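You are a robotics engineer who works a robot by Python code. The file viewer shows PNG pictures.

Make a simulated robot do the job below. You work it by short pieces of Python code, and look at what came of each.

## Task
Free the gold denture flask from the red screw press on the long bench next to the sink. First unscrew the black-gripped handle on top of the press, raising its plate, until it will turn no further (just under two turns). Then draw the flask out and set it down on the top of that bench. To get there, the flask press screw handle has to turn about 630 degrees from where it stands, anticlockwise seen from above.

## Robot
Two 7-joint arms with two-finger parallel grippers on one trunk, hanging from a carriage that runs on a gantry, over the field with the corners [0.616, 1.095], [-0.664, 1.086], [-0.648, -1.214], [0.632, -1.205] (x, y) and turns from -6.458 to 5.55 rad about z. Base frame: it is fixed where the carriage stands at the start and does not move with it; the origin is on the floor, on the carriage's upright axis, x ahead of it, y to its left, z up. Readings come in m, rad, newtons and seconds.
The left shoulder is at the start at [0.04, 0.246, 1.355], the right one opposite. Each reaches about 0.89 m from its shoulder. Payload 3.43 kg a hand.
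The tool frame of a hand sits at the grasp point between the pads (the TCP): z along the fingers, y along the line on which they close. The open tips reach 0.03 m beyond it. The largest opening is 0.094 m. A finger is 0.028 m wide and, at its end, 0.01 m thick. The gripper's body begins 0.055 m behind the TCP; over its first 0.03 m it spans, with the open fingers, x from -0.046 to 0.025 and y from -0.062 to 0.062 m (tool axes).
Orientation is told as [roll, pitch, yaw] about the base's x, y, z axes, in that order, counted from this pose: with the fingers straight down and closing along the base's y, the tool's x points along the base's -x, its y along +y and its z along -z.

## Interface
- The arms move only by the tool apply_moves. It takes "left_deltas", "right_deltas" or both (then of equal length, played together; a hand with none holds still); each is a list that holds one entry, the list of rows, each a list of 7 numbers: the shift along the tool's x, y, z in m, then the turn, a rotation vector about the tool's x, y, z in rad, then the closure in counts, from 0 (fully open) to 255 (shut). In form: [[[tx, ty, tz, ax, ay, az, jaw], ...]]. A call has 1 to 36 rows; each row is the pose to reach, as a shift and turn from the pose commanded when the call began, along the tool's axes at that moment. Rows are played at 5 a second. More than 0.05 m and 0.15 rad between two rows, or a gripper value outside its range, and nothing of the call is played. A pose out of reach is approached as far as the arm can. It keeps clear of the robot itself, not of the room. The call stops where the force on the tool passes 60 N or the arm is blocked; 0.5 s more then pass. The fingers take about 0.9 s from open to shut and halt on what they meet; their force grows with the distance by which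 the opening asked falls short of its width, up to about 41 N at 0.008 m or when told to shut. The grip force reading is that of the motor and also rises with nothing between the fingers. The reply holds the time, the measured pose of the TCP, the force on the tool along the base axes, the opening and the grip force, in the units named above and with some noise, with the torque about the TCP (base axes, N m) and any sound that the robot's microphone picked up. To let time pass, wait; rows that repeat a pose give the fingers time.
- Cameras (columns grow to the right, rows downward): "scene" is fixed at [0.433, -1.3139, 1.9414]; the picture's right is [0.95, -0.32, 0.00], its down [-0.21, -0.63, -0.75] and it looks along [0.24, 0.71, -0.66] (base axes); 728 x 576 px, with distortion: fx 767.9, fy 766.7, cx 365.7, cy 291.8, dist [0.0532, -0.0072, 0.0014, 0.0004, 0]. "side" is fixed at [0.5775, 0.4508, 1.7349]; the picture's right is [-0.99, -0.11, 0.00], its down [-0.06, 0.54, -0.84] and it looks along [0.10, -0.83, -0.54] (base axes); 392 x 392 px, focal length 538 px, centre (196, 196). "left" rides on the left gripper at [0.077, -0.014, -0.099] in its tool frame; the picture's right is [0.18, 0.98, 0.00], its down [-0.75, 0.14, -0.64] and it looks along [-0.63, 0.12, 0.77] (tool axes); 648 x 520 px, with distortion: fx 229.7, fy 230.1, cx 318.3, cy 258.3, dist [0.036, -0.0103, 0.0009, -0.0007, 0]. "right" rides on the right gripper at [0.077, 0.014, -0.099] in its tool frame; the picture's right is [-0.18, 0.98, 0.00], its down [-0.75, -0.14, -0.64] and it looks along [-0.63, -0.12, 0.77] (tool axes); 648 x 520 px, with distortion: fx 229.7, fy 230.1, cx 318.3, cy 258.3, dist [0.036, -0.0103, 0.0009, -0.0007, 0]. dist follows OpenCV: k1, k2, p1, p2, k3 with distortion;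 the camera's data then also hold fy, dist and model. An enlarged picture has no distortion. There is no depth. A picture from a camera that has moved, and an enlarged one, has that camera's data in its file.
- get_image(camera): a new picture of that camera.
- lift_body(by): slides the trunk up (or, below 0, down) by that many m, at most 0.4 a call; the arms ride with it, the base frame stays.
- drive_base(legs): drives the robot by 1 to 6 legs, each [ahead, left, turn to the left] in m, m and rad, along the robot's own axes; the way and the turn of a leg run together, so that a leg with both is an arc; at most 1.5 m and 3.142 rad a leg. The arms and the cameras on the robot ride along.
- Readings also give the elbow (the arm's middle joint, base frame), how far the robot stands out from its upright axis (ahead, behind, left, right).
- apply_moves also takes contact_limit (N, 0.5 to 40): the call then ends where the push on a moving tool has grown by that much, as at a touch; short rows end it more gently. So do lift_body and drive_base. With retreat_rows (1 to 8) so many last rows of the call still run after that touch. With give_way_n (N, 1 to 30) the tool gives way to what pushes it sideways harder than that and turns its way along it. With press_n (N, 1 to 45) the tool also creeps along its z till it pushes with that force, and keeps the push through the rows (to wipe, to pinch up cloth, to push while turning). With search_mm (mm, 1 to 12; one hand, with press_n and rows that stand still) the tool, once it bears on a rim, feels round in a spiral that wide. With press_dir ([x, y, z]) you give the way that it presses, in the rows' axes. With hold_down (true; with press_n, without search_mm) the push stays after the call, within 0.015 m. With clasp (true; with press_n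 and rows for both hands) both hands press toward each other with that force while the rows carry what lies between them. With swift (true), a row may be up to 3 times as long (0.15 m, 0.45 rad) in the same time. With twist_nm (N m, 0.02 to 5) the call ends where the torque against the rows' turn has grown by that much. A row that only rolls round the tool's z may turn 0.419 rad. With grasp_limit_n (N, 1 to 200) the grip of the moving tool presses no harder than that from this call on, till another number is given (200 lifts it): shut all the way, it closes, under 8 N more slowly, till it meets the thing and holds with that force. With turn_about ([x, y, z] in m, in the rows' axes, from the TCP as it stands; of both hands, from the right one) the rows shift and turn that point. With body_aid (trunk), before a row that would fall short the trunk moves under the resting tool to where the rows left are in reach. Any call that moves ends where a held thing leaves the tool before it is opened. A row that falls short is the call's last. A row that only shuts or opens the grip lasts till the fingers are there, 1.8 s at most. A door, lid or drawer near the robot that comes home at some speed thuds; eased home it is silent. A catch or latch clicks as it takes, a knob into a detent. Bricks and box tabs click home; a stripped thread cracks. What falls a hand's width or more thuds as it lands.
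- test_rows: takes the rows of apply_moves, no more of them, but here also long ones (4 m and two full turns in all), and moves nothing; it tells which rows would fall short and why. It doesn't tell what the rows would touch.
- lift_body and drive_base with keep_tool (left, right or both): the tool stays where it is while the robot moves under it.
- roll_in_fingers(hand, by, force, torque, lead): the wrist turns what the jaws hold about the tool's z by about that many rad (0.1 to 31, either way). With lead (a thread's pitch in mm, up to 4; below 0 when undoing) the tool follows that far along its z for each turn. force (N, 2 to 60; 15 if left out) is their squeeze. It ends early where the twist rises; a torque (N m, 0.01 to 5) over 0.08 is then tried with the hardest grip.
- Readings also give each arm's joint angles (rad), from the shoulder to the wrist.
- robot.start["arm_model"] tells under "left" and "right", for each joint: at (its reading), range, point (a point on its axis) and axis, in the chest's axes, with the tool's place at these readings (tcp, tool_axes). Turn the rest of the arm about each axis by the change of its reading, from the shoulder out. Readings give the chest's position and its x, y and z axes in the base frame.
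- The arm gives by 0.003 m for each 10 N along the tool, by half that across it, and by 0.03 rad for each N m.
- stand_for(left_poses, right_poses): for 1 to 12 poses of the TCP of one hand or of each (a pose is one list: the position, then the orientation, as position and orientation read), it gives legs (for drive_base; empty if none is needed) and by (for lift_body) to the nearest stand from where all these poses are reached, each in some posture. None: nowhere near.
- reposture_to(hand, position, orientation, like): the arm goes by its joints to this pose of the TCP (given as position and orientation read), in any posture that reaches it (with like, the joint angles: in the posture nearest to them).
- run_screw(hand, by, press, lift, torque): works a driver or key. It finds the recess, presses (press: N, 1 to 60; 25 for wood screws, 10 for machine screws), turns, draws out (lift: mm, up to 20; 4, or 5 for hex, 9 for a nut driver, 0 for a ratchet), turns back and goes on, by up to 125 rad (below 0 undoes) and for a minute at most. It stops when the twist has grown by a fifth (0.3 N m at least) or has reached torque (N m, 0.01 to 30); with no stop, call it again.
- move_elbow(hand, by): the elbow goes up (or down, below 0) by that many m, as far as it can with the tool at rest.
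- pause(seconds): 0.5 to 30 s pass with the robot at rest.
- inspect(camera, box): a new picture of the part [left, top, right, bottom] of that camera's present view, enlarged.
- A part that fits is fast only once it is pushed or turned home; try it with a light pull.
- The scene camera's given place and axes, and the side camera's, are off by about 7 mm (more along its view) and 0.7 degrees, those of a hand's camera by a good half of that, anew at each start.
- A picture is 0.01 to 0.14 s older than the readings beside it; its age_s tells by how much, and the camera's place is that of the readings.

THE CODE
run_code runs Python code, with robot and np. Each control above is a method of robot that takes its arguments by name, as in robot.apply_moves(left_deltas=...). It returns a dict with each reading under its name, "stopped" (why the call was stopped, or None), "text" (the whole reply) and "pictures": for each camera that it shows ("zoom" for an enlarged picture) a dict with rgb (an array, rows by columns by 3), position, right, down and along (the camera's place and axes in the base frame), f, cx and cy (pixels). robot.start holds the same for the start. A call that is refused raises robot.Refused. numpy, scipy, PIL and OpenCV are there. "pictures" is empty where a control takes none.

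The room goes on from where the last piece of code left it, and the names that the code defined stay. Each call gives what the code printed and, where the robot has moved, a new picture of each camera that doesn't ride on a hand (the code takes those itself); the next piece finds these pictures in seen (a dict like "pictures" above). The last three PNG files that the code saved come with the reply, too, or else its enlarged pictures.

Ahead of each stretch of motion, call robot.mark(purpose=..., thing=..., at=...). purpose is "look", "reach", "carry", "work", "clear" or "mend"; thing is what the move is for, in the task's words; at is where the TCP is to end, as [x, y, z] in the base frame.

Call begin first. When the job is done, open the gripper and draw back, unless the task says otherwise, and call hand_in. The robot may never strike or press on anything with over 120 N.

Request:
begin()

```text
The code runs in /workdir/runs/start0.
clock: 0.0
left_position: [0.5349, -0.0034, 1.4058]
left_orientation: [0.0, 0.002, 0.001]
left_force: [-0.2, 0.9, -0.2]
left_moment: [-0.02, 0.0, 0.0]
left_width: 0.0941
left_finger_force: 0.1
left_joint angles: [2.482, -0.295, -2.471, 0.923, -1.372, 1.365, 2.473]
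left_elbow: [0.2537, 0.1273, 1.5935]
right_position: [0.3355, -0.4157, 1.2749]
right_orientation: [-0.001, 0.001, 0.001]
right_force: [-0.8, -0.5, -0.7]
right_moment: [-0.01, 0.0, 0.0]
right_width: 0.0939
right_finger_force: 0.1
right_joint angles: [0.096, 2.32, 0.054, 2.203, -1.187, 0.677, 2.323]
right_elbow: [0.0466, -0.492, 1.5846]
trunk travel left (down, up): [-0.748, 0.033]
robot x, y, heading: [0.0009, 0.001, -0.005]
stands out: [0.589, 0.094, 0.318, 0.577]
chest position: [0.0006, -0.0001, 1.355]
chest axes: [[1.0, 0.0, 0.0], [0.0, 1.0, 0.0], [0.0, 0.0, 1.0]]
at 0 s; pictures: scene, side
```

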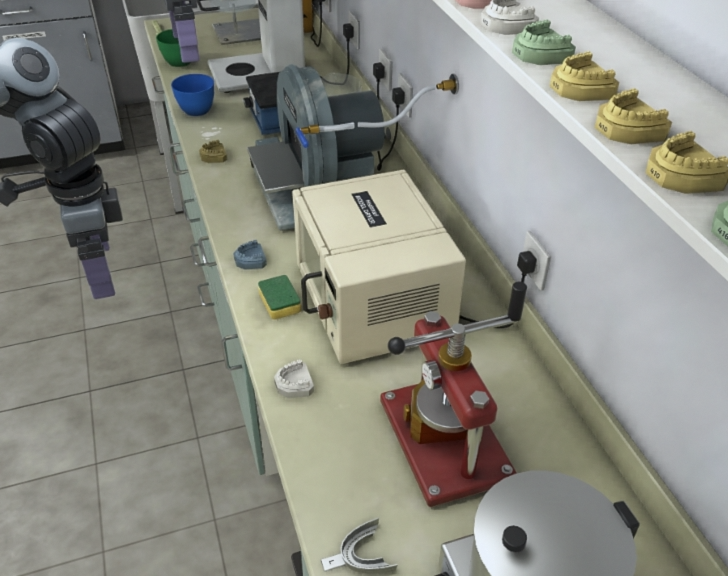

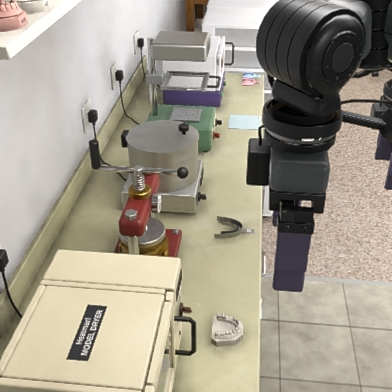

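```python
import numpy as np, cv2
from PIL import Image
S=robot.start
print(S.keys()); print(S['arm_model'])
for k,v in S['pictures'].items(): print(k,{a:b for a,b in v.items() if a!='rgb'})
z1=robot.inspect(camera='scene',box=[350,260,570,520])
z2=robot.inspect(camera='side',box=[75,125,215,275])
for z in (z1,z2): print(z['text'],{a:b for a,b in z['pictures']['zoom'].items() if a!='rgb'},z['pictures']['zoom']['rgb'].shape)
Image.fromarray(z1['pictures']['zoom']['rgb']).save('z1.png');Image.fromarray(z2['pictures']['zoom']['rgb']).save('z2.png')
r=robot.get_image(camera='right');Image.fromarray(r['pictures']['right']['rgb']).save('r.png')
print({a:b for a,b in r['pictures']['right'].items() if a!='rgb'})
```

```text
dict_keys(['stopped', 'text', 'clock', 'left_position', 'left_orientation', 'left_force', 'left_moment', 'left_width', 'left_finger_force', 'left_joint angles', 'left_elbow', 'right_position', 'right_orientation', 'right_force', 'right_moment', 'right_width', 'right_finger_force', 'right_joint angles', 'right_elbow', 'trunk travel left (down, up)', 'robot x, y, heading', 'stands out', 'chest position', 'chest axes', 'pictures', 'arm_model'])
{'left': {'at': [2.48186, -0.29531, -2.47139, 0.92345, -1.37235, 1.36537, 2.47296], 'range': [[-1.15192, 2.96706], [-0.40143, 2.56563], [-2.56563, 2.56563], [0.03491, 2.51327], [-1.46608, 1.46608], [-2.00713, 2.00713], [-3.00197, 3.00197]], 'point': [[0.04, 0.1732, 0.0], [0.04, 0.2462, 0.0], [0.0996, 0.2166, 0.0769], [0.2545, 0.129, 0.2367], [0.4745, -0.0509, 0.2556], [0.5345, -0.0035, 0.2396], [0.5344, -0.0035, 0.1846]], 'axis': [[0.0, -1.0, 0.0], [-0.7902, 0.0, 0.6129], [-0.5863, 0.2911, -0.756], [0.6306, 0.7497, -0.2005], [-0.1611, -0.1262, -0.9788], [-0.62, 0.7846, 0.0008], [0.001, -0.0003, 1.0]], 'slides': [False, False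, False, False, False, False, False], 'tcp': [0.5343, -0.0034, 0.0496], 'tool_axes': [[-1.0, -0.0001, 0.001], [-0.0001, 1.0, 0.0003], [-0.001, 0.0003, -1.0]]}, 'right': {'at': [0.09582, 2.31954, 0.05358, 2.2033, -1.18665, 0.67649, 2.32373], 'range': [[-1.15192, 2.96706], [-0.40143, 2.56563], [-2.56563, 2.56563], [0.03491, 2.51327], [-1.46608, 1.46608], [-2.00713, 2.00713], [-3.00197, 3.00197]], 'point': [[0.04, -0.1732, 0.0], [0.04, -0.2462, 0.0], [0.0334, -0.3206, 0.0689], [0.0489, -0.4932, 0.2338], [0.3025, -0.3801, 0.1707], [0.336, -0.4159, 0.1097], [0.336, -0.4158, 0.0547]], 'axis': [[0.0, -1.0, 0.0], [-0.9954, 0.0, -0.0957], [-0.0652, -0.7326, 0.6775], [-0.1233, 0.6797, 0.7231], [0.5329, -0.5693, 0.626], [0.73, 0.6835, 0.0002], [0.0001, 0.0001, -1.0]], 'slides': [False, False, False, False, False, False, False], 'tcp': [0.336, -0.4158, -0.0803], 'tool_axes': [[-1.0, 0.0004, -0.0001], [0.0004, 1.0, 0.0001], [0.0001, 0.0001, -1.0]]}}
scene {'position': array([ 0.433 , -1.3139,  1.9414]), 'right': array([ 0.9476, -0.3194,  0.    ]), 'down': array([-0.2119, -0.6287, -0.7482]), 'along': array([ 0.239 ,  0.709 , -0.6635]), 'f': 767.9, 'cx': 365.7, 'cy': 291.8, 'fy': 766.7, 'dist': array([ 0.0532, -0.0072,  0.0014,  0.0004,  0.    ]), 'model': 'radial', 'age_s': 0.077}
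right {'position': array([ 0.2578, -0.4004,  1.3749]), 'right': array([ 1.847e-01,  9.828e-01, -4.000e-04]), 'down': array([ 0.7541, -0.1414,  0.6414]), 'along': array([ 0.6303, -0.1187, -0.7672]), 'f': 229.7, 'cx': 318.3, 'cy': 258.3, 'fy': 230.1, 'dist': array([ 0.036 , -0.0103,  0.0009, -0.0007,  0.    ]), 'model': 'radial', 'age_s': 0.097}
left {'position': array([ 0.456 , -0.016 ,  1.5048]), 'right': array([-1.832e-01,  9.831e-01,  5.000e-04]), 'down': array([0.7542, 0.1402, 0.6415]), 'along': array([ 0.6306,  0.118 , -0.7671]), 'f': 229.7, 'cx': 318.3, 'cy': 258.3, 'fy': 230.1, 'dist': array([ 0.036 , -0.0103,  0.0009, -0.0007,  0.    ]), 'model': 'radial', 'age_s': 0.079}
side {'position': array([0.5775, 0.4508, 1.7349]), 'right': array([-0.9934, -0.1144,  0.    ]), 'down': array([-0.0622,  0.5399, -0.8394]), 'along': array([ 0.0961, -0.8339, -0.5435]), 'f': 538.5, 'cx': 196.0, 'cy': 196.0, 'age_s': 0.105}
2.22 times; it has an f, cx and cy of its own {'position': array([ 0.433 , -1.3139,  1.9414]), 'right': array([ 0.9476, -0.3194,  0.    ]), 'down': array([-0.2119, -0.6287, -0.7482]), 'along': array([ 0.239 ,  0.709 , -0.6635]), 'f': 1703.9, 'cx': 155.6, 'cy': 70.5, 'age_s': 0.077} (575, 728, 3)
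2.61 times; it has an f, cx and cy of its own {'position': array([0.5775, 0.4508, 1.7349]), 'right': array([-0.9934, -0.1144,  0.    ]), 'down': array([-0.0622,  0.5399, -0.8394]), 'along': array([ 0.0961, -0.8339, -0.5435]), 'f': 1407.3, 'cx': 329.3, 'cy': 185.5, 'age_s': 0.105} (392, 392, 3)
{'position': array([ 0.2578, -0.4004,  1.3749]), 'right': array([ 1.847e-01,  9.828e-01, -4.000e-04]), 'down': array([ 0.7541, -0.1414,  0.6414]), 'along': array([ 0.6303, -0.1187, -0.7672]), 'f': 229.7, 'cx': 318.3, 'cy': 258.3, 'fy': 230.1, 'dist': array([ 0.036 , -0.0103,  0.0009, -0.0007,  0.    ]), 'model': 'radial', 'age_s': 0.097}
at 0 s; pictures: z1.png, z2.png, r.png
```

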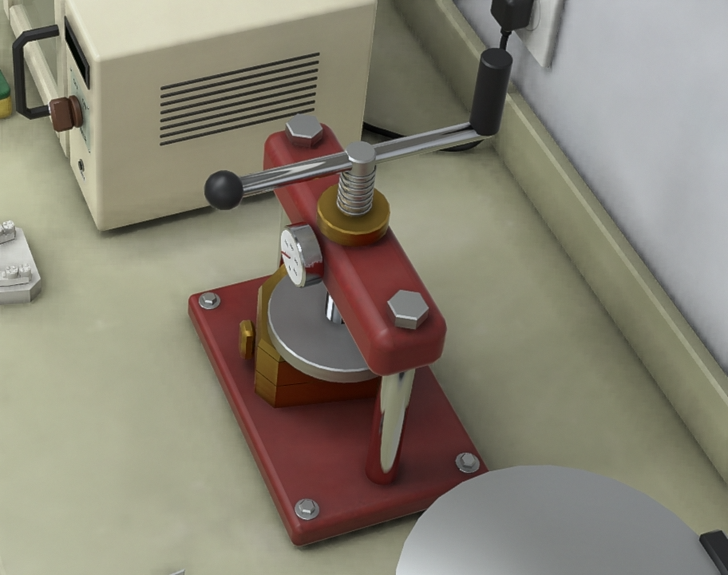

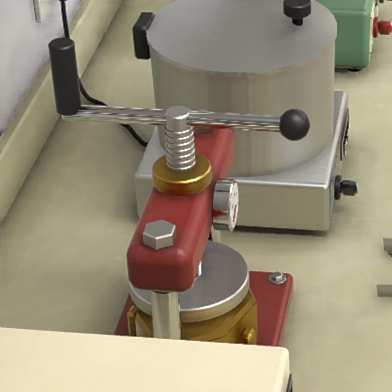

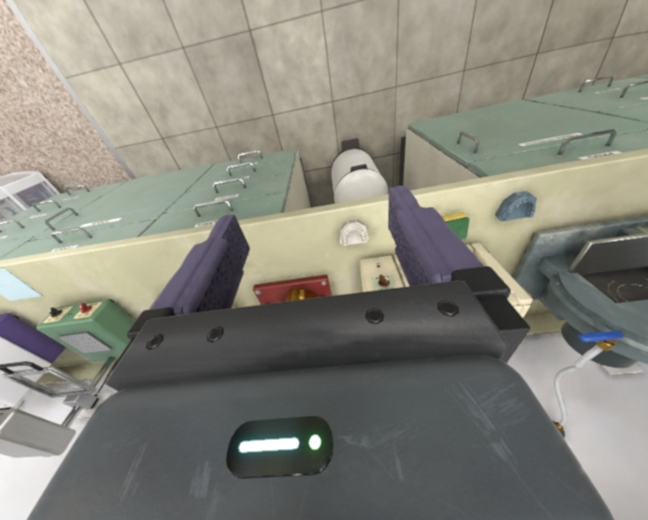

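```python
def ray(P,uv):
    u,v=uv
    if 'dist' in P:
        K=np.array([[P['f'],0,P['cx']],[0,P.get('fy',P['f']),P['cy']],[0,0,1]])
        x,y=cv2.undistortPoints(np.array([[[u,v]]],float),K,np.array(P['dist'],float))[0,0]
    else: x,y=(u-P['cx'])/P['f'],(v-P['cy'])/P['f']
    d=np.array(P['along'])+x*np.array(P['right'])+y*np.array(P['down'])
    return np.array(P['position'],float),d/np.linalg.norm(d)
def tri(*obs):
    A=np.zeros((3,3));b=np.zeros(3);R=[ray(P,uv) for P,uv in obs]
    for o,d in R:
        M=np.eye(3)-np.outer(d,d);A+=M;b+=M@o
    p=np.linalg.solve(A,b)
    return p.round(4),[round(float(np.linalg.norm(np.cross(p-o,d))),4) for o,d in R]
def onz(P,uv,z):
    o,d=ray(P,uv);return (o+d*(z-o[2])/d[2]).round(4)
def proj(P,p):
    q=np.array(p)-P['position'];c=np.array([q@P['right'],q@P['down'],q@P['along']])
    K=np.array([[P['f'],0,P['cx']],[0,P.get('fy',P['f']),P['cy']],[0,0,1]])
    return cv2.projectPoints(c[None],np.zeros(3),np.zeros(3),K,np.array(P.get('dist',np.zeros(5)),float))[0][0,0]
def zoom(cam,box,name,scale=1):
    z=robot.inspect(camera=cam,box=box)['pictures']['zoom']
    im=Image.fromarray(z['rgb'])
    if scale!=1: im=im.resize((im.width*scale,im.height*scale),Image.LANCZOS)
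    im.save(name);return z
A=z1['pictures']['zoom'];B=z2['pictures']['zoom']
for n,a,b in [('ball',(223,189),(294,124)),('screwtop',(361,151),(177,112)),('griptop',(496,58),(61,43)),('gripbot',(484,128),(68,108)),('bolt far',(303,126),(159,230)),('basebolt',(209,298),(277,276)),('gauge',(293,258),(234,206))]:
    print(n,tri((A,a),(B,b)))
C=zoom('scene',[380,350,500,460],'c.png')
D=zoom('side',[110,200,185,265],'d.png',2)
E=zoom('right',[245,250,345,320],'e.png')
```

```text
ball (array([ 0.7279, -0.573 ,  1.1285]), [0.0023, 0.0023])
screwtop (array([ 0.8282, -0.5734,  1.1333]), [0.0015, 0.0015])
griptop (array([ 0.9224, -0.5743,  1.1925]), [0.0002, 0.0002])
gripbot (array([ 0.9227, -0.575 ,  1.129 ]), [0.0007, 0.0007])
bolt far (array([ 0.8275, -0.481 ,  1.074 ]), [0.0014, 0.0014])
basebolt (array([ 0.7365, -0.544 ,  0.9864]), [0.0026, 0.0026])
gauge (array([ 0.7831, -0.5729,  1.0406]), [0.0025, 0.0025])
at 0 s; pictures: c.png, d.png, e.png
```

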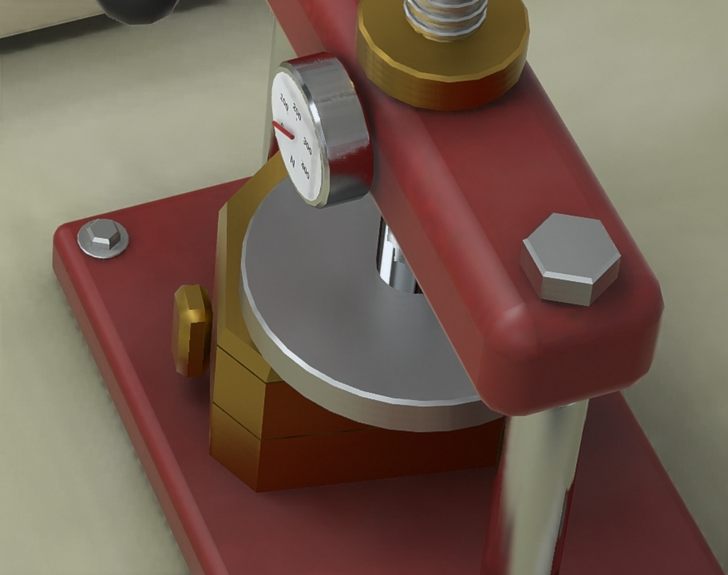

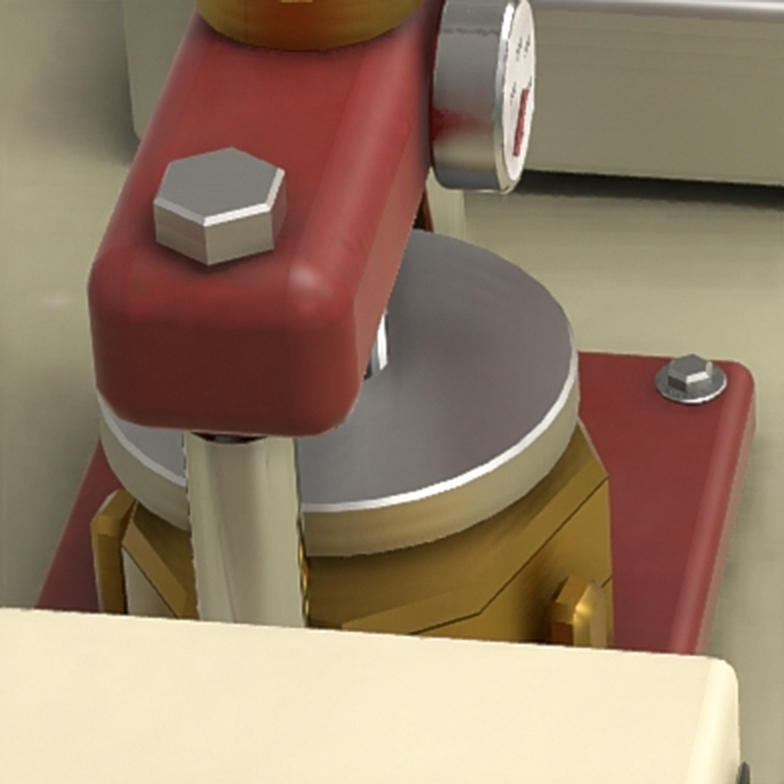

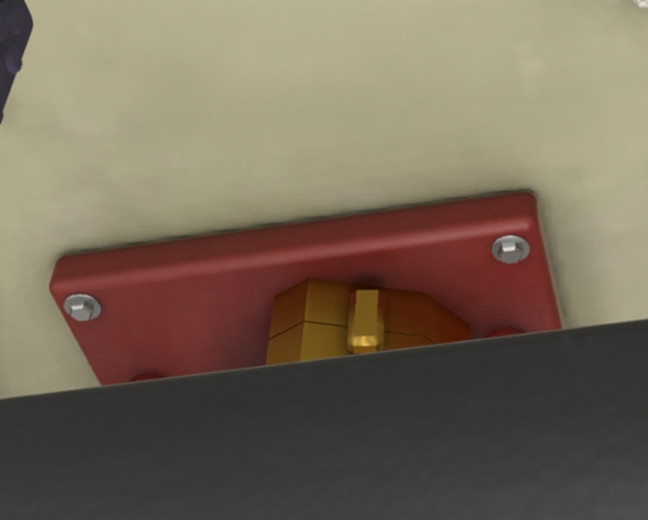

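```python
def d2(u,v): return ((u+.5)/2-.5,(v+.5)/2-.5)
print('bolt near',tri((A,(307,506)),(D,d2(690,366)),(E,(79,311))))
print('bolt near AD',tri((A,(307,506)),(D,d2(690,366))))
print('bolt near AE',tri((A,(307,506)),(E,(79,311))))
print('bolt far',tri((C,(102,229)),(E,(511,252))))
print('lug top',tri((C,(190,291)),(D,d2(576,585)),(E,(365,346))))
print('lug bot',tri((C,(190,372)),(E,(367,290))))
print('corner near bottom',tri((C,(258,491)),(E,(276,297))))
print('corner2 near bottom',tri((C,(210,456)),(E,(308,279))))
print('corner2 near seam',tri((C,(213,405)),(E,(304,321))))
print('corner near seam',tri((C,(262,439)),(E,(270,339))))
print('near bolt top',onz(C,(571,245),1.074), onz(D,d2(220,183),1.074))
L=robot.get_image(camera='left')['pictures']['left'];Image.fromarray(L['rgb']).save('l.png')
F=zoom('scene',[420,270,540,370],'f.png')
G=zoom('side',[80,130,200,215],'g.png',2)
```

```text
bolt near (array([ 0.76  , -0.6812,  0.8921]), [0.0054, 0.0048, 0.0074])
bolt near AD (array([ 0.7619, -0.6753,  0.8912]), [0.0016, 0.0016])
bolt near AE (array([ 0.7566, -0.6835,  0.899 ]), [0.005, 0.005])
bolt far (array([ 0.7588, -0.4744,  0.8952]), [0.0051, 0.0051])
lug top (array([ 0.7655, -0.54  ,  0.9324]), [0.0058, 0.0036, 0.0065])
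lug bot (array([ 0.7642, -0.5446,  0.9009]), [0.0039, 0.0039])
corner near bottom (array([ 0.7699, -0.591 ,  0.8929]), [0.0042, 0.0042])
corner2 near bottom (array([ 0.7605, -0.5728,  0.8927]), [0.0041, 0.0041])
corner2 near seam (array([ 0.7607, -0.5726,  0.9186]), [0.0039, 0.0039])
corner near seam (array([ 0.7699, -0.591 ,  0.9192]), [0.0044, 0.0044])
near bolt top [ 0.8297 -0.6616  1.074 ] [ 0.8261 -0.4823  1.074 ]
at 0 s; pictures: l.png, f.png, g.png
```

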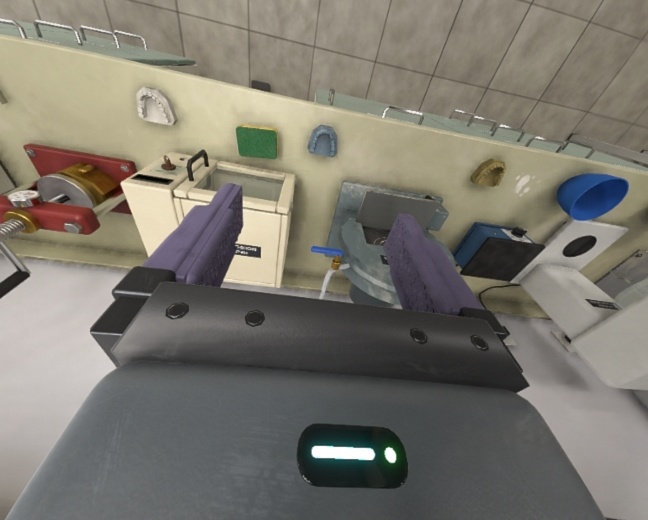

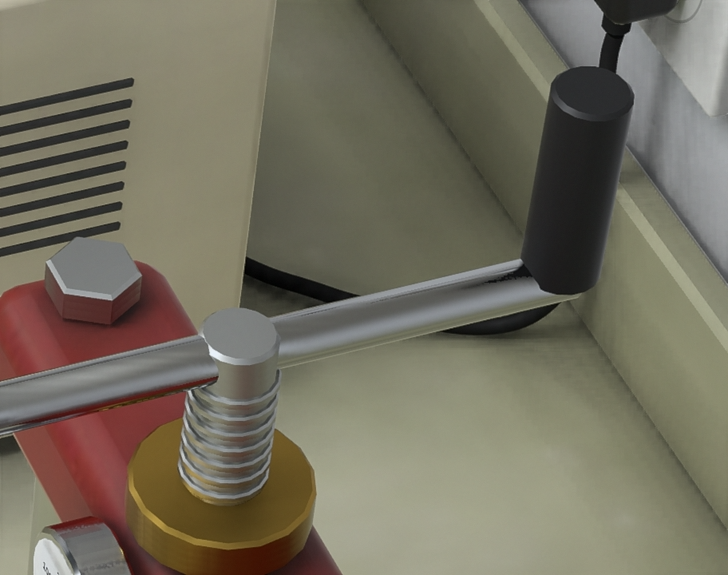

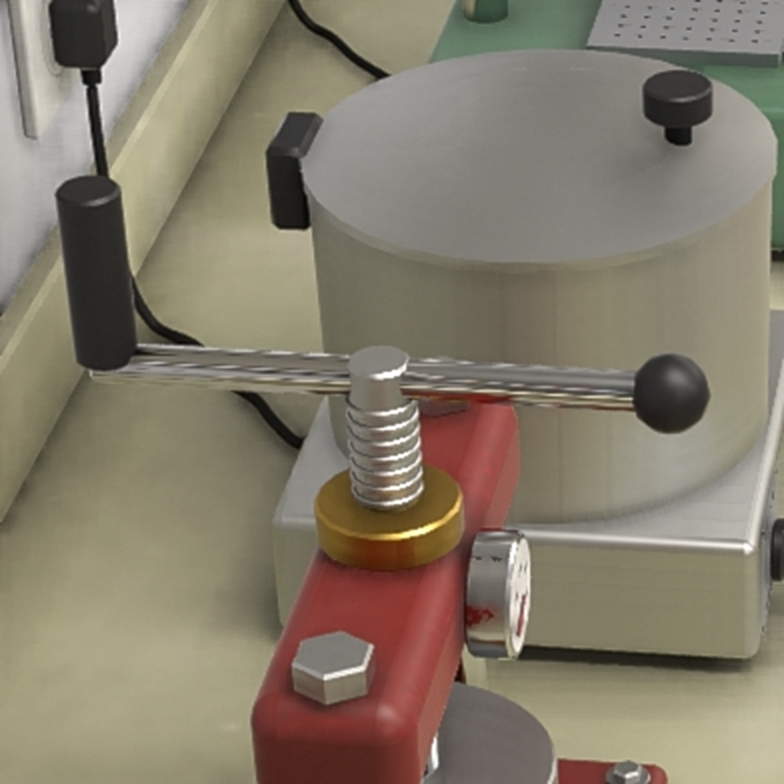

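```python
H=zoom('left',[0,135,145,250],'h.png')
I=zoom('left',[0,190,110,310],'i.png')
SC=S['pictures']['scene'];SD=S['pictures']['side']
print('griptop',tri((F,(592,93)),(G,d2(89,190))))
print('screwtop',tri((F,(241,335)),(G,d2(379,361))))
# shelf front edge: line in both cameras
def plane(P,a,b):
    o,d1=ray(P,a);_,d2_=ray(P,b);n=np.cross(d1,d2_);return n/np.linalg.norm(n),o
Image.fromarray(SD['rgb']).resize((1176,1176),Image.LANCZOS).save('sd.png')
```

```text
griptop (array([ 0.9224, -0.5747,  1.1925]), [0.0002, 0.0002])
screwtop (array([ 0.8279, -0.5742,  1.1334]), [0.0016, 0.0016])
at 0 s; pictures: h.png, i.png, sd.png
```

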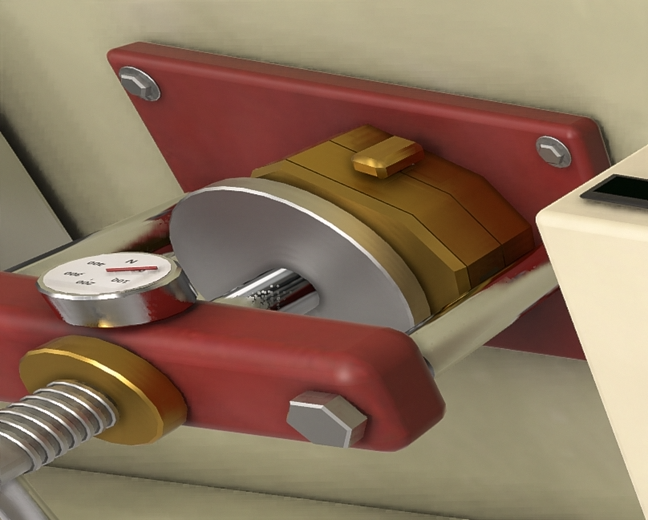

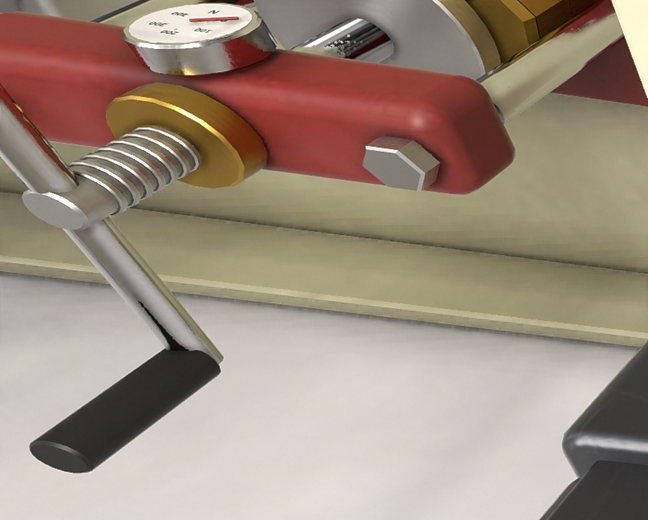

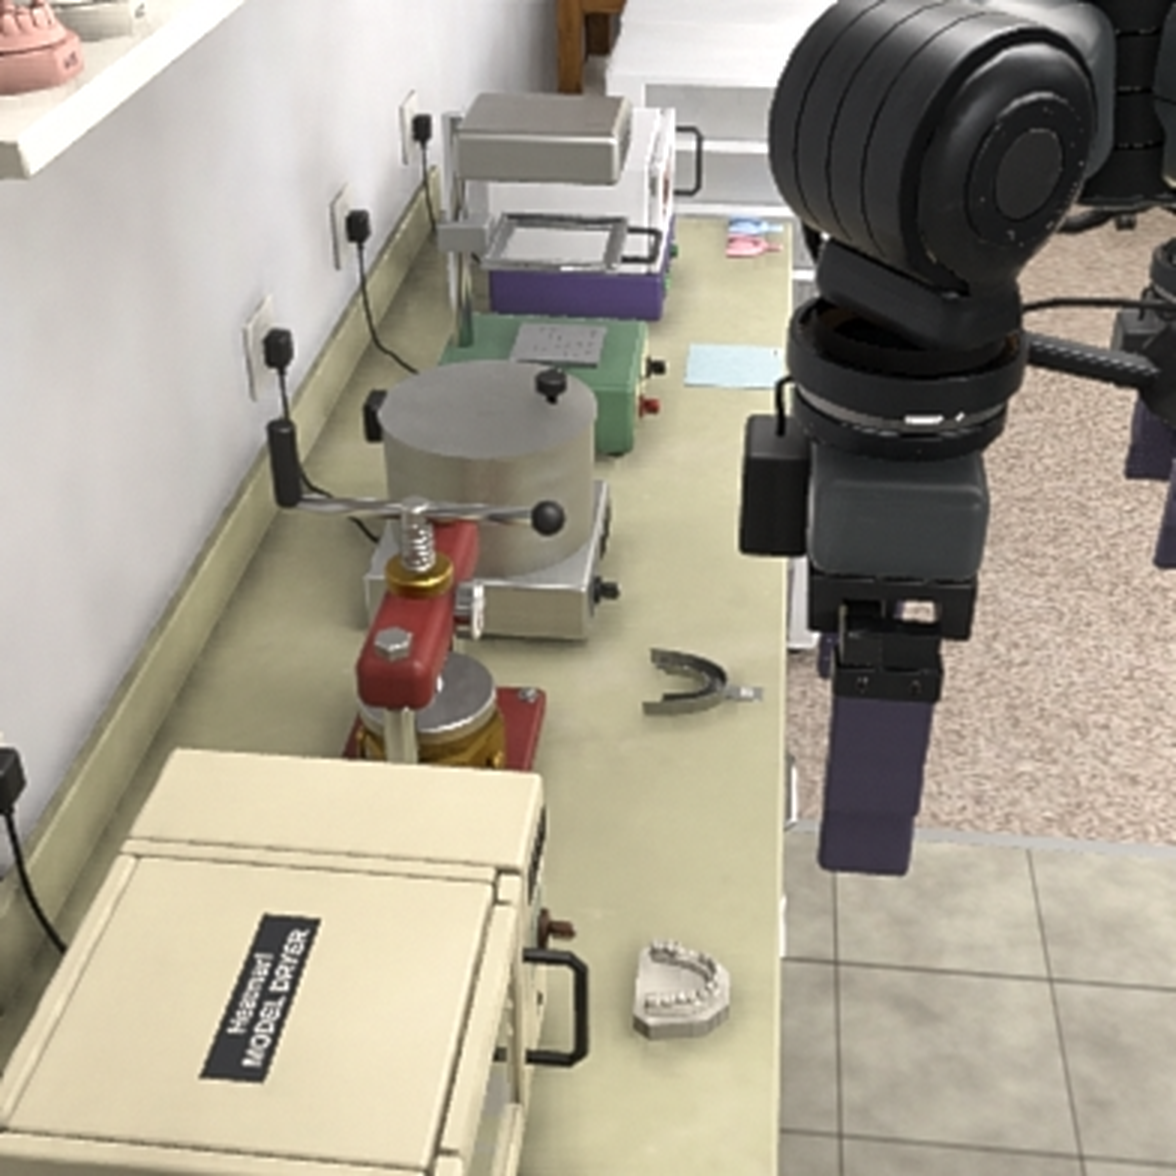

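```python
from scipy.optimize import least_squares
from scipy.spatial.transform import Rotation as Rot
def camR(P): return np.array([P['right'],P['down'],P['along']]).T
def adj(P,x):
    Q=dict(P);R0=camR(P);R=R0@Rot.from_rotvec(x[3:]).as_matrix()
    Q['position']=np.array(P['position'])+R0@x[:3];Q['right'],Q['down'],Q['along']=R.T;return Q
obs={
'boltN':[('scene',A,(307,505)),('side',D,d2(690,364)),('right',E,(79,313)),('left',H,(132,86))],
'boltF':[('scene',C,(102,228)),('right',E,(511,254)),('left',H,(550,154))],
'topboltF':[('scene',F,(93,266)),('side',D,d2(220,183)),('left',H,(319,423))],
'screwtop':[('scene',F,(241,335)),('side',G,d2(379,361)),('left',I,(52,209))],
'griptop':[('scene',F,(592,93)),('side',G,d2(89,190)),('left',I,(60,457))],
'ball':[('scene',A,(223,189)),('side',G,d2(671,393))],
'c2bot':[('scene',C,(210,456)),('right',E,(308,279)),('left',H,(365,125))],
'c2seam':[('scene',C,(213,405)),('right',E,(304,321)),('left',H,(329,141))],
'c2top':[('scene',C,(217,345)),('side',D,d2(608,477)),('left',H,(285,160))],
'lugtop':[('scene',C,(190,291)),('side',D,d2(576,585)),('right',E,(365,346)),('left',H,(367,167))],
}
cams=['scene','side','left','right']
def BA(obs):
    names=list(obs);p0=np.concatenate([tri(*[(P,uv) for _,P,uv in obs[n]])[0] for n in names])
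    def res(x):
        r=[]
        for i,c in enumerate(cams):
            s=1 if i<2 else .55
            r+=list(x[6*i:6*i+3]/(np.array([.004,.004,.007])*s))+list(x[6*i+3:6*i+6]/(.007*s))
        for j,n in enumerate(names):
            p=x[24+3*j:27+3*j]
            for c,P,uv in obs[n]:
                i=cams.index(c);o,d=ray(adj(P,x[6*i:6*i+6]),uv);r+=list(np.cross(p-o,d)/.0008)
        return np.array(r)
    s=least_squares(res,np.r_[np.zeros(24),p0],loss='soft_l1',f_scale=2)
    cov=np.linalg.inv(s.jac.T@s.jac);sd=np.sqrt(np.diag(cov))
    pts={n:s.x[24+3*j:27+3*j] for j,n in enumerate(names)}
    for j,n in enumerate(names): print(n,pts[n].round(4),sd[24+3*j:27+3*j].round(4))
    X={c:s.x[6*i:6*i+6] for i,c in enumerate(cams)}
    for c in cams: print(c,X[c].round(4))
    print('cost',s.cost);return pts,X
pts,X=BA(obs)
sc=adj(SC,X['scene']);sd=adj(SD,X['side'])
n1,o1=plane(sc,(447,0),(728,258));n2,o2=plane(sd,(20/3,145/3),(205/3,0))
for y in(-.8,-.57,-.3):
    xz=np.linalg.solve([[n1[0],n1[2]],[n2[0],n2[2]]],[n1@o1-n1[1]*y,n2@o2-n2[1]*y]);print('shelf',y,xz)
print('plug',tri((sc,(527,262)),(sd,(0,780/3))),tri((sc,(514,533)),(sd,(551/3,378/3))))
print('dryer corner',tri((sc,(465,261)),(sd,(176/3,750/3))),tri((sc,(338,287)),(sd,(541/3,775/3))))
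print('tray',tri((sc,(331,563)),(sd,(747/3,693/3))))
J=zoom('scene',[430,0,728,300],'j.png')
```

```text
boltN [ 0.7571 -0.6806  0.8938] [0.0038 0.0042 0.0048]
boltF [ 0.7564 -0.4706  0.8924] [0.0039 0.0033 0.005 ]
topboltF [ 0.8222 -0.484   1.077 ] [0.0037 0.0033 0.0037]
screwtop [ 0.823  -0.577   1.1354] [0.0037 0.0036 0.0034]
griptop [ 0.9181 -0.5762  1.195 ] [0.004  0.0037 0.0033]
ball [ 0.7229 -0.5761  1.1301] [0.0033 0.0035 0.0035]
c2bot [ 0.7593 -0.5696  0.8883] [0.0038 0.0037 0.0049]
c2seam [ 0.7593 -0.5692  0.9144] [0.0038 0.0037 0.0047]
c2top [ 0.7591 -0.5689  0.9434] [0.0037 0.0037 0.0045]
lugtop [ 0.7614 -0.5387  0.9338] [0.0037 0.0035 0.0045]
scene [-0.0014 -0.0003 -0.0133 -0.0021 -0.0042 -0.0053]
side [ 0.001   0.0004  0.0044  0.0034  0.0019 -0.0013]
left [-0.0014  0.0002  0.0014  0.0003 -0.0011  0.0014]
right [ 0.0022 -0.0002  0.      0.0009  0.0053 -0.0005]
cost 11.017183889190095
shelf -0.8 [0.87976235 1.53457086]
shelf -0.57 [0.88536028 1.52831866]
shelf -0.3 [0.89193177 1.52097912]
plug (array([ 1.0688, -0.3544,  1.0286]), [0.0001, 0.0001]) (array([ 0.7635, -0.8914,  1.0932]), [0.0008, 0.0008])
dryer corner (array([ 0.9395, -0.3549,  1.0654]), [0.0012, 0.0012]) (array([ 0.6978, -0.355 ,  1.0679]), [0.0001, 0.0001])
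tray (array([ 0.567 , -0.7361,  0.8654]), [0.001, 0.001])
at 0 s; pictures: j.png
```

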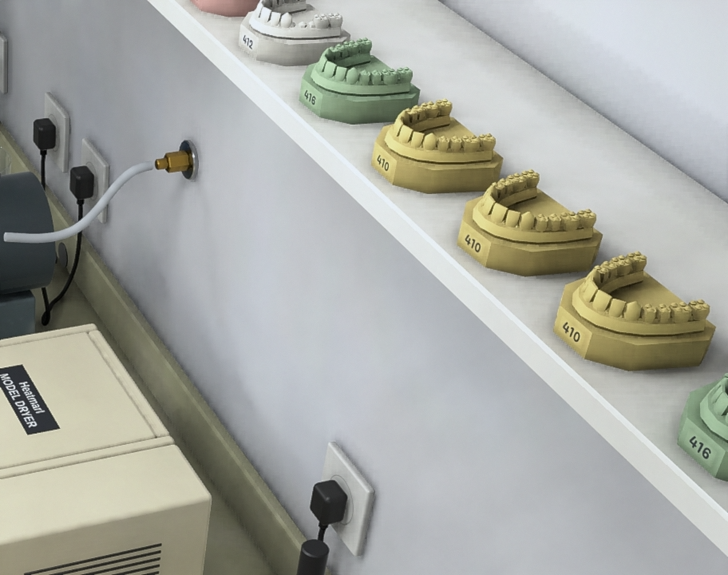

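```python
Ha=adj(H,X['left']);Ca=adj(C,X['scene']);Da=adj(D,X['side']);Ea=adj(E,X['right']);Aa=adj(A,X['scene'])
zb,zs,zt=.8883,.9144,.9434
print('H bottom',[onz(Ha,p,zb)[:2] for p in [(365,125),(487,178),(532,225)]])
print('H seam',[onz(Ha,p,zs)[:2] for p in [(329,141),(453,197),(501,245)]])
print('H top',[onz(Ha,p,zt)[:2] for p in [(255,168),(285,160),(414,217),(467,267),(470,290)]])
print('C bottom',[onz(Ca,p,zb)[:2] for p in [(210,456),(258,491),(497,467)]])
print('C top',[onz(Ca,p,zt)[:2] for p in [(217,345),(267,382),(218,213),(277,152)]])
print('E bottom',[onz(Ea,p,zb)[:2] for p in [(276,297),(308,279),(425,293),(470,324)]])
print('D top',[onz(Da,d2(*p),zt)[:2] for p in [(582,425),(608,477),(481,613),(400,633),(122,545),(180,615)]])
print('D lug2',onz(Da,d2(112,505),.9338),onz(Da,d2(576,585),.9338))
print('base corners top', [onz(Aa,p,.8883)[:2] for p in [(187,296),(296,537),(489,472)]], [onz(Ha,p,.8883)[:2] for p in [(106,52),(573,127)]])
K=zoom('left',[50,155,130,215],'k.png')
M=zoom('scene',[395,370,490,450],'m.png')
N=zoom('right',[275,272,325,312],'n.png')
```

```text
H bottom [array([ 0.7595, -0.5699]), array([ 0.7796, -0.5138]), array([ 0.8053, -0.498 ])]
H seam [array([ 0.7596, -0.5695]), array([ 0.781 , -0.5156]), array([ 0.8068, -0.4994])]
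H top [array([ 0.7671, -0.5871]), array([ 0.7596, -0.5696]), array([ 0.7809, -0.5162]), array([ 0.807 , -0.4991]), array([ 0.8217, -0.5028])]
C bottom [array([ 0.7587, -0.5702]), array([ 0.7686, -0.5882]), array([ 0.8462, -0.6036])]
C top [array([ 0.7593, -0.5688]), array([ 0.769 , -0.5877]), array([ 0.7792, -0.5172]), array([ 0.8075, -0.4983])]
E bottom [array([ 0.7692, -0.5874]), array([ 0.7598, -0.5691]), array([ 0.7796, -0.5165]), array([ 0.8055, -0.4994])]
D top [array([ 0.7678, -0.5869]), array([ 0.7587, -0.568 ]), array([ 0.7789, -0.5158]), array([ 0.7955, -0.5068]), array([ 0.8637, -0.5304]), array([ 0.8451, -0.5073])]
D lug2 [ 0.8728 -0.5566  0.9338] [ 0.7618 -0.5399  0.9338]
base corners top [array([ 0.7409, -0.4613]), array([ 0.7414, -0.6995]), array([ 0.8979, -0.6926])] [array([ 0.7427, -0.69  ]), array([ 0.7395, -0.4553])]
at 0 s; pictures: k.png, m.png, n.png
```

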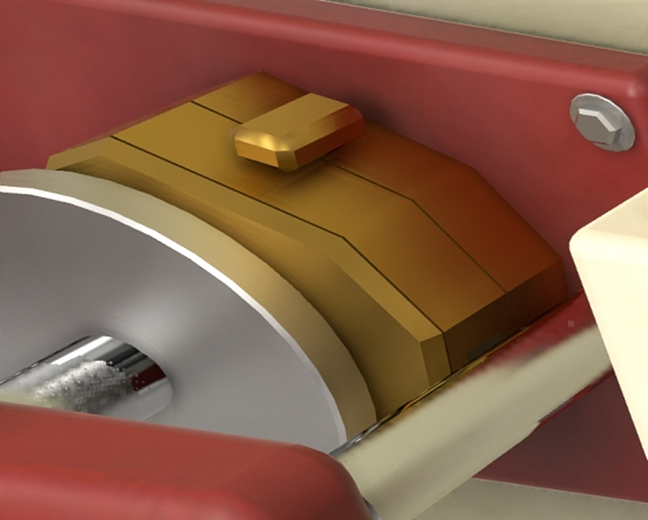

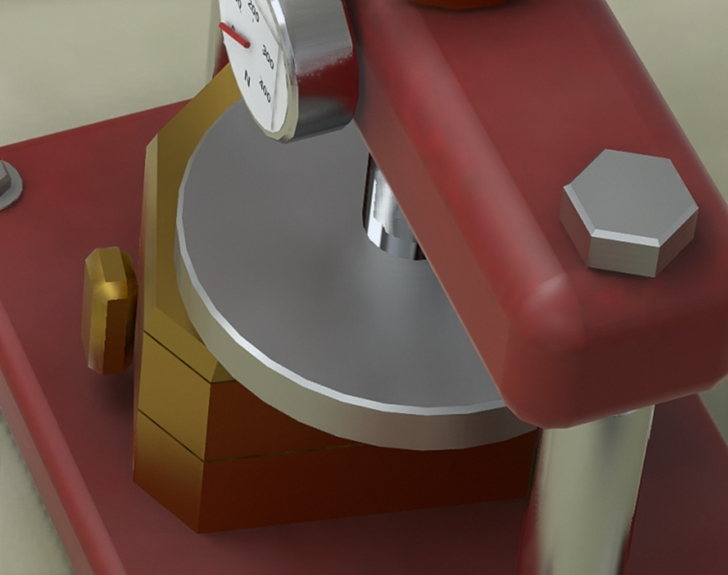

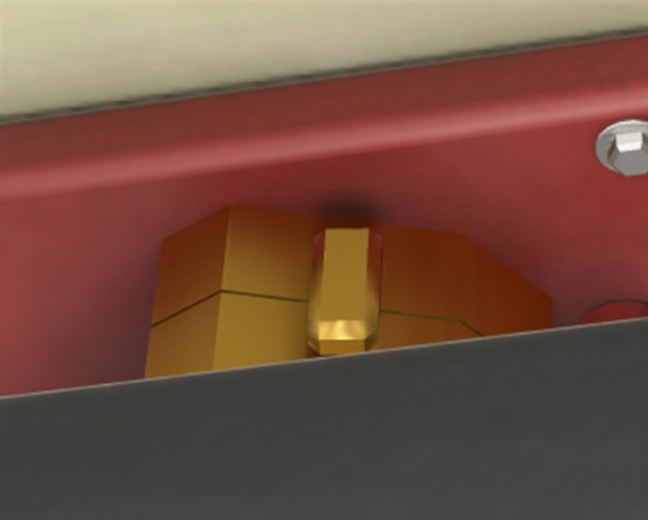

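```python
AM=S['arm_model']
def fk(hand,q):
    m=AM[hand];R=np.eye(3);t=np.zeros(3);P=[]
    for i in range(7):
        p=np.array(m['point'][i]);a=np.array(m['axis'][i]);a=a/np.linalg.norm(a)
        P.append(R@p+t)
        Ri=Rot.from_rotvec(a*(q[i]-m['at'][i])).as_matrix()
        t=R@(p-Ri@p)+t;R=R@Ri
    return R@np.array(m['tcp'])+t,R@np.array(m['tool_axes']).T,np.array(P)
R0=np.diag([-1.,1,-1])
def Rof(rpy): return Rot.from_euler('xyz',rpy).as_matrix()@R0
def rpyof(R): return Rot.from_matrix(R@R0.T).as_euler('xyz')
def Rz(a): return Rot.from_euler('z',a).as_matrix()
lo,hi=np.array(AM['right']['range']).T
def ik(p,R,stand,q0,w=0.01):
    Rb=Rz(stand[3]);pc=Rb.T@(np.array(p)-np.array(stand[:3]));Rc=Rb.T@R
    def res(q):
        a,b,_=fk('right',q)
        return np.r_[(a-pc)*3,Rot.from_matrix(b@Rc.T).as_rotvec(),w*(q-q0),0.03*np.maximum(0,.35-np.minimum(q-lo,hi-q))]
    s=least_squares(res,np.clip(q0,lo+1e-3,hi-1e-3),bounds=(lo,hi))
    a,b,P=fk('right',s.x)
    return s.x,np.linalg.norm(s.fun[:6]),(Rb@P.T).T+np.array(stand[:3])
cen=np.array([.823,-.577]);rad=.095
def Rflask(tilt,yaw):
    z=np.array([np.cos(tilt),0,-np.sin(tilt)]);x=np.array([np.sin(tilt),0,np.cos(tilt)])
    return Rz(yaw)@np.array([x,np.cross(z,x),z]).T
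Rf=Rflask(np.radians(12),np.radians(-11));print(rpyof(Rf))
np.set_printoptions(precision=4,suppress=True,linewidth=160)
qs=np.array(S['right_joint angles'])
for stand in ([.22,-.33,1.355,.5],[.2,-.25,1.355,.6],[.2,-.42,1.355,.6]):
    print(stand);q=qs
    for a in range(0,361,90):
        p=np.r_[cen+rad*np.array([np.cos(np.radians(a)),np.sin(np.radians(a))]),1.175]
        q,e,P=ik(p,Rof([0,0,0]),stand,q);print(a,q.round(2),round(e,4),P[3].round(2))
    for dz in (0,-.12):
      st=list(stand);st[2]+=dz
      q2=np.array([0,.8,0,1.5,0,0,0.])
      for p in ([.738,-.535,.922],[.58,-.55,.897]):
        q2,e,P=ik(p,Rf,st,q2);print('fl',dz,q2.round(2),round(e,4),P[3].round(2))
poses=[[.918,-.577,1.23,0,0,0],[.823,-.482,1.175,0,0,0],[.728,-.577,1.175,0,0,0],[.823,-.672,1.175,0,0,0],[.738,-.535,.922,*rpyof(Rf)],[.58,-.55,.897,*rpyof(Rf)]]
print(robot.stand_for(right_poses=[[float(x) for x in p] for p in poses])['text'])
print('bench edge',[onz(sc,p,.863) for p in [(308,572),(268,435),(215,245)]],[onz(sd,p,.863) for p in [(779/3,1170/3),(786/3,600/3)]])
print('white model',[onz(sc,p,.863) for p in [(276,390),(290,398),(313,391)]],'tray',[onz(sc,p,.87) for p in [(378,520),(345,540),(397,567)]])
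```

```text
[0.         1.36135682 2.94960644]
[0.22, -0.33, 1.355, 0.5]
0 [-0.67  2.31  0.22  1.41 -1.06  0.64  2.42] 0.0004 [ 0.64 -0.66  1.52]
90 [-0.58  2.25  0.42  1.84 -1.15  0.46  2.77] 0.0003 [ 0.62 -0.68  1.52]
180 [ 0.06  2.14 -0.17  2.21 -1.14  0.39  2.73] 0.0004 [ 0.53 -0.77  1.53]
270 [-0.11  2.17 -0.26  1.76 -1.07  0.51  2.35] 0.0001 [ 0.55 -0.75  1.54]
360 [-0.66  2.32  0.2   1.42 -1.04  0.65  2.43] 0.0003 [ 0.64 -0.66  1.52]
fl 0 [-0.5   0.48 -0.4   1.91  1.16 -0.28 -2.77] 0.0008 [ 0.34 -0.71  1.07]
fl 0 [-0.84  0.29 -0.43  1.97  1.2   0.1  -2.75] 0.0002 [ 0.21 -0.71  1.12]
fl -0.12 [-1.15  2.32 -0.    2.39 -0.07 -1.84 -0.24] 0.0694 [ 0.69 -0.64  1.3 ]
fl -0.12 [-1.15  1.91 -0.02  2.51 -0.82 -2.01  0.23] 0.3571 [ 0.63 -0.75  1.25]
[0.2, -0.25, 1.355, 0.6]
0 [-0.46  2.21 -0.15  1.33 -1.01  0.71  2.25] 0.0003 [ 0.62 -0.59  1.52]
90 [-0.18  2.19 -0.13  1.84 -1.07  0.49  2.58] 0.0002 [ 0.58 -0.62  1.54]
180 [ 0.39  2.28 -0.72  2.12 -1.04  0.44  2.45] 0.0003 [ 0.48 -0.69  1.55]
270 [ 0.09  2.2  -0.69  1.61 -0.98  0.61  2.14] 0.0002 [ 0.54 -0.66  1.54]
360 [-0.46  2.25 -0.22  1.35 -0.92  0.75  2.3 ] 0.0002 [ 0.62 -0.58  1.53]
fl 0 [-0.74  0.63 -0.19  1.89  1.12 -0.31 -2.49] 0.0006 [ 0.35 -0.68  1.13]
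fl 0 [-1.01  0.38 -0.25  1.93  1.2   0.06 -2.5 ] 0.0003 [ 0.23 -0.67  1.16]
fl -0.12 [-0.92  0.49  0.15  2.3   0.92 -0.44 -2.71] 0.0009 [ 0.28 -0.69  1.03]
fl -0.12 [-1.15  0.62 -0.36  2.34  1.47 -0.07 -2.69] 0.0365 [ 0.28 -0.73  1.09]
[0.2, -0.42, 1.355, 0.6]
0 [-0.7   2.32  0.28  1.41 -1.08  0.63  2.55] 0.0004 [ 0.65 -0.7   1.52]
90 [-0.7   2.28  0.56  1.77 -1.19  0.45  2.89] 0.0004 [ 0.65 -0.71  1.52]
180 [-0.11  2.09  0.07  2.21 -1.2   0.38  2.92] 0.0005 [ 0.58 -0.81  1.52]
270 [-0.12  2.14 -0.17  1.82 -1.13  0.47  2.52] 0.0001 [ 0.58 -0.81  1.53]
360 [-0.7   2.33  0.27  1.41 -1.07  0.63  2.55] 0.0003 [ 0.65 -0.7   1.52]
fl 0 [-0.38  0.3  -0.41  1.85  1.22 -0.25 -2.93] 0.0011 [ 0.34 -0.73  1.04]
fl 0 [-0.73  0.09 -0.46  1.93  1.23  0.13 -2.9 ] 0.0004 [ 0.21 -0.73  1.08]
fl -0.12 [ 1.07  1.19 -1.87  2.28 -0.65 -2.01 -0.33] 0.0076 [ 0.65 -0.78  1.15]
fl -0.12 [ 1.44  1.09 -2.57  2.47 -0.32 -2.01 -0.27] 0.2986 [ 0.67 -0.75  1.19]
legs: [[0.375, -0.075, 0.0]]
by: 0.0
bench edge [array([ 0.5315, -0.7378,  0.863 ]), array([ 0.5306, -0.4694,  0.863 ]), array([0.5359, 0.0964, 0.863 ])] [array([ 0.5297, -0.2287,  0.863 ]), array([ 0.5327, -0.8978,  0.863 ])]
white model [array([ 0.5677, -0.3725,  0.863 ]), array([ 0.5877, -0.3994,  0.863 ]), array([ 0.6323, -0.3964,  0.863 ])] tray [array([ 0.6582, -0.6923,  0.87  ]), array([ 0.5985, -0.709 ,  0.87  ]), array([ 0.6596, -0.7756,  0.87  ])]
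at 0 s; pictures: scene, side
```

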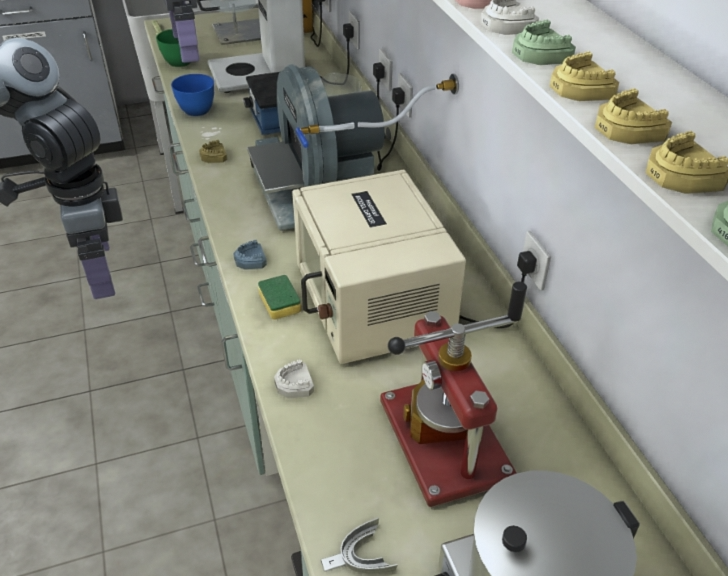

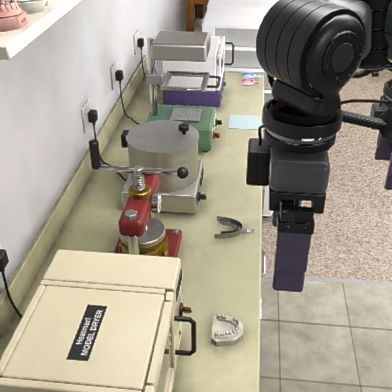

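```python
def leg(d,th,head=0):
    d=Rz(-head)[:2,:2]@np.array(d)
    if abs(th)<1e-6: return [float(d[0]),float(d[1]),0.]
    V=np.array([[np.sin(th),-(1-np.cos(th))],[1-np.cos(th),np.sin(th)]])/th
    v=np.linalg.solve(V,d);return [float(v[0]),float(v[1]),float(th)]
def show(r):
    print('stopped:',r['stopped'])
    print('\n'.join(l for l in r['text'].split('\n') if not l.startswith('left_')))
robot.mark(purpose='reach',thing='black-gripped handle of the press',at=[.714,-.484,1.275])
r=robot.drive_base(legs=[leg([.22,-.28],.5)]);print(r['text'])
g=robot.get_image(camera='right');print(g.keys());R1=g['pictures']['right'];Image.fromarray(R1['rgb']).save('r.png')
```

```text
clock: 2.4
left_position: [0.6891, -0.0304, 1.4041]
left_orientation: [0.001, 0.002, 0.502]
left_force: [0.4, 0.0, 0.8]
left_moment: [0.03, 0.02, -0.02]
left_width: 0.0941
left_finger_force: 0.1
left_joint angles: [2.482, -0.295, -2.471, 0.923, -1.372, 1.365, 2.473]
left_elbow: [0.3797, -0.0507, 1.5921]
right_position: [0.7131, -0.4861, 1.2751]
right_orientation: [0.0, 0.002, 0.499]
right_force: [-0.4, -0.5, 0.0]
right_moment: [0.02, -0.03, 0.04]
right_width: 0.0939
right_finger_force: 0.1
right_joint angles: [0.096, 2.32, 0.054, 2.203, -1.187, 0.677, 2.323]
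right_elbow: [0.4978, -0.6895, 1.5895]
trunk travel left (down, up): [-0.748, 0.033]
robot x, y, heading: [0.2221, -0.2861, 0.5]
stands out: [0.589, 0.094, 0.318, 0.577]
chest position: [0.2196, -0.2834, 1.3561]
chest axes: [[0.8774, 0.4797, 0.0], [-0.4797, 0.8774, 0.0], [0.0, 0.0, 1.0]]
dict_keys(['stopped', 'text', 'taken', 'pictures'])
at 2 s; pictures: scene, side, r.png
```

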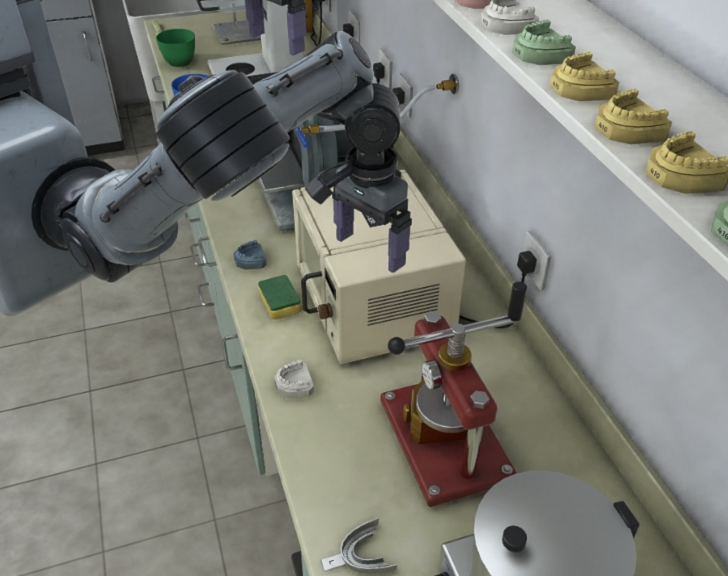

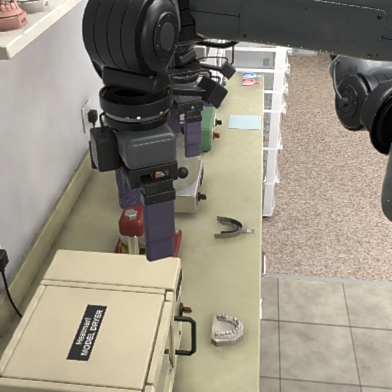

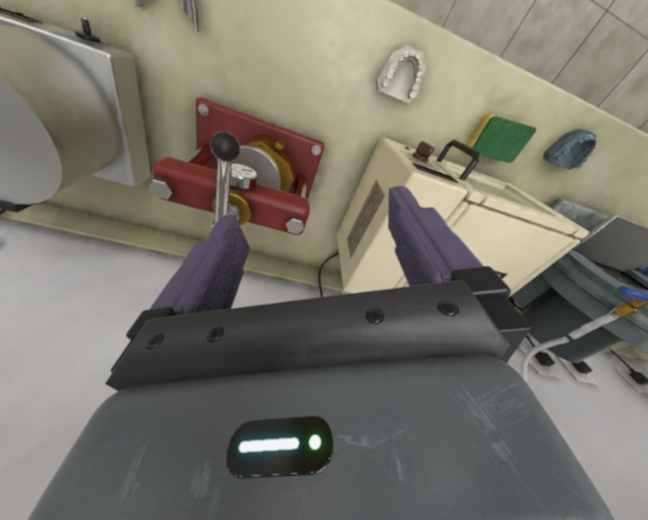

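```python
O=zoom('right',[140,90,335,245],'o.png')
Q=zoom('scene',[250,10,450,200],'q.png');Qa=adj(Q,X['scene'])
def armpts(r,hand='right'):
    a,b,P=fk(hand,r[hand+'_joint angles']);Rb=np.array(r['chest axes']).T;c=np.array(r['chest position'])
    return Rb@a+c,(Rb@P.T).T+c
t,P=armpts(r);print(t,P)
im=Q['rgb'].copy()
for i,p in enumerate(P):
    u=proj(Qa,p);dist=(p-Qa['position'])@Qa['along']
    cv2.circle(im,tuple(int(x) for x in u),4,(255,0,0),-1);cv2.circle(im,tuple(int(x) for x in u),int(Q['f']*.05/dist),(255,255,0),1)
Image.fromarray(im).save('q.png')
T=zoom('side',[0,0,100,100],'t.png',2)
print('top forearm',tri((sc,(340,32)),(sd,(200,10))))
```

```text
[ 0.7139 -0.487   1.2761] [[ 0.3378 -0.4162  1.3561]
 [ 0.3728 -0.4802  1.3561]
 [ 0.4027 -0.5487  1.425 ]
 [ 0.499  -0.6926  1.59  ]
 [ 0.6673 -0.4717  1.527 ]
 [ 0.7139 -0.4871  1.4661]
 [ 0.7139 -0.487   1.4111]]
top forearm (array([ 0.6826, -0.4016,  1.5336]), [0.0177, 0.0177])
at 2 s; pictures: o.png, q.png, t.png
```

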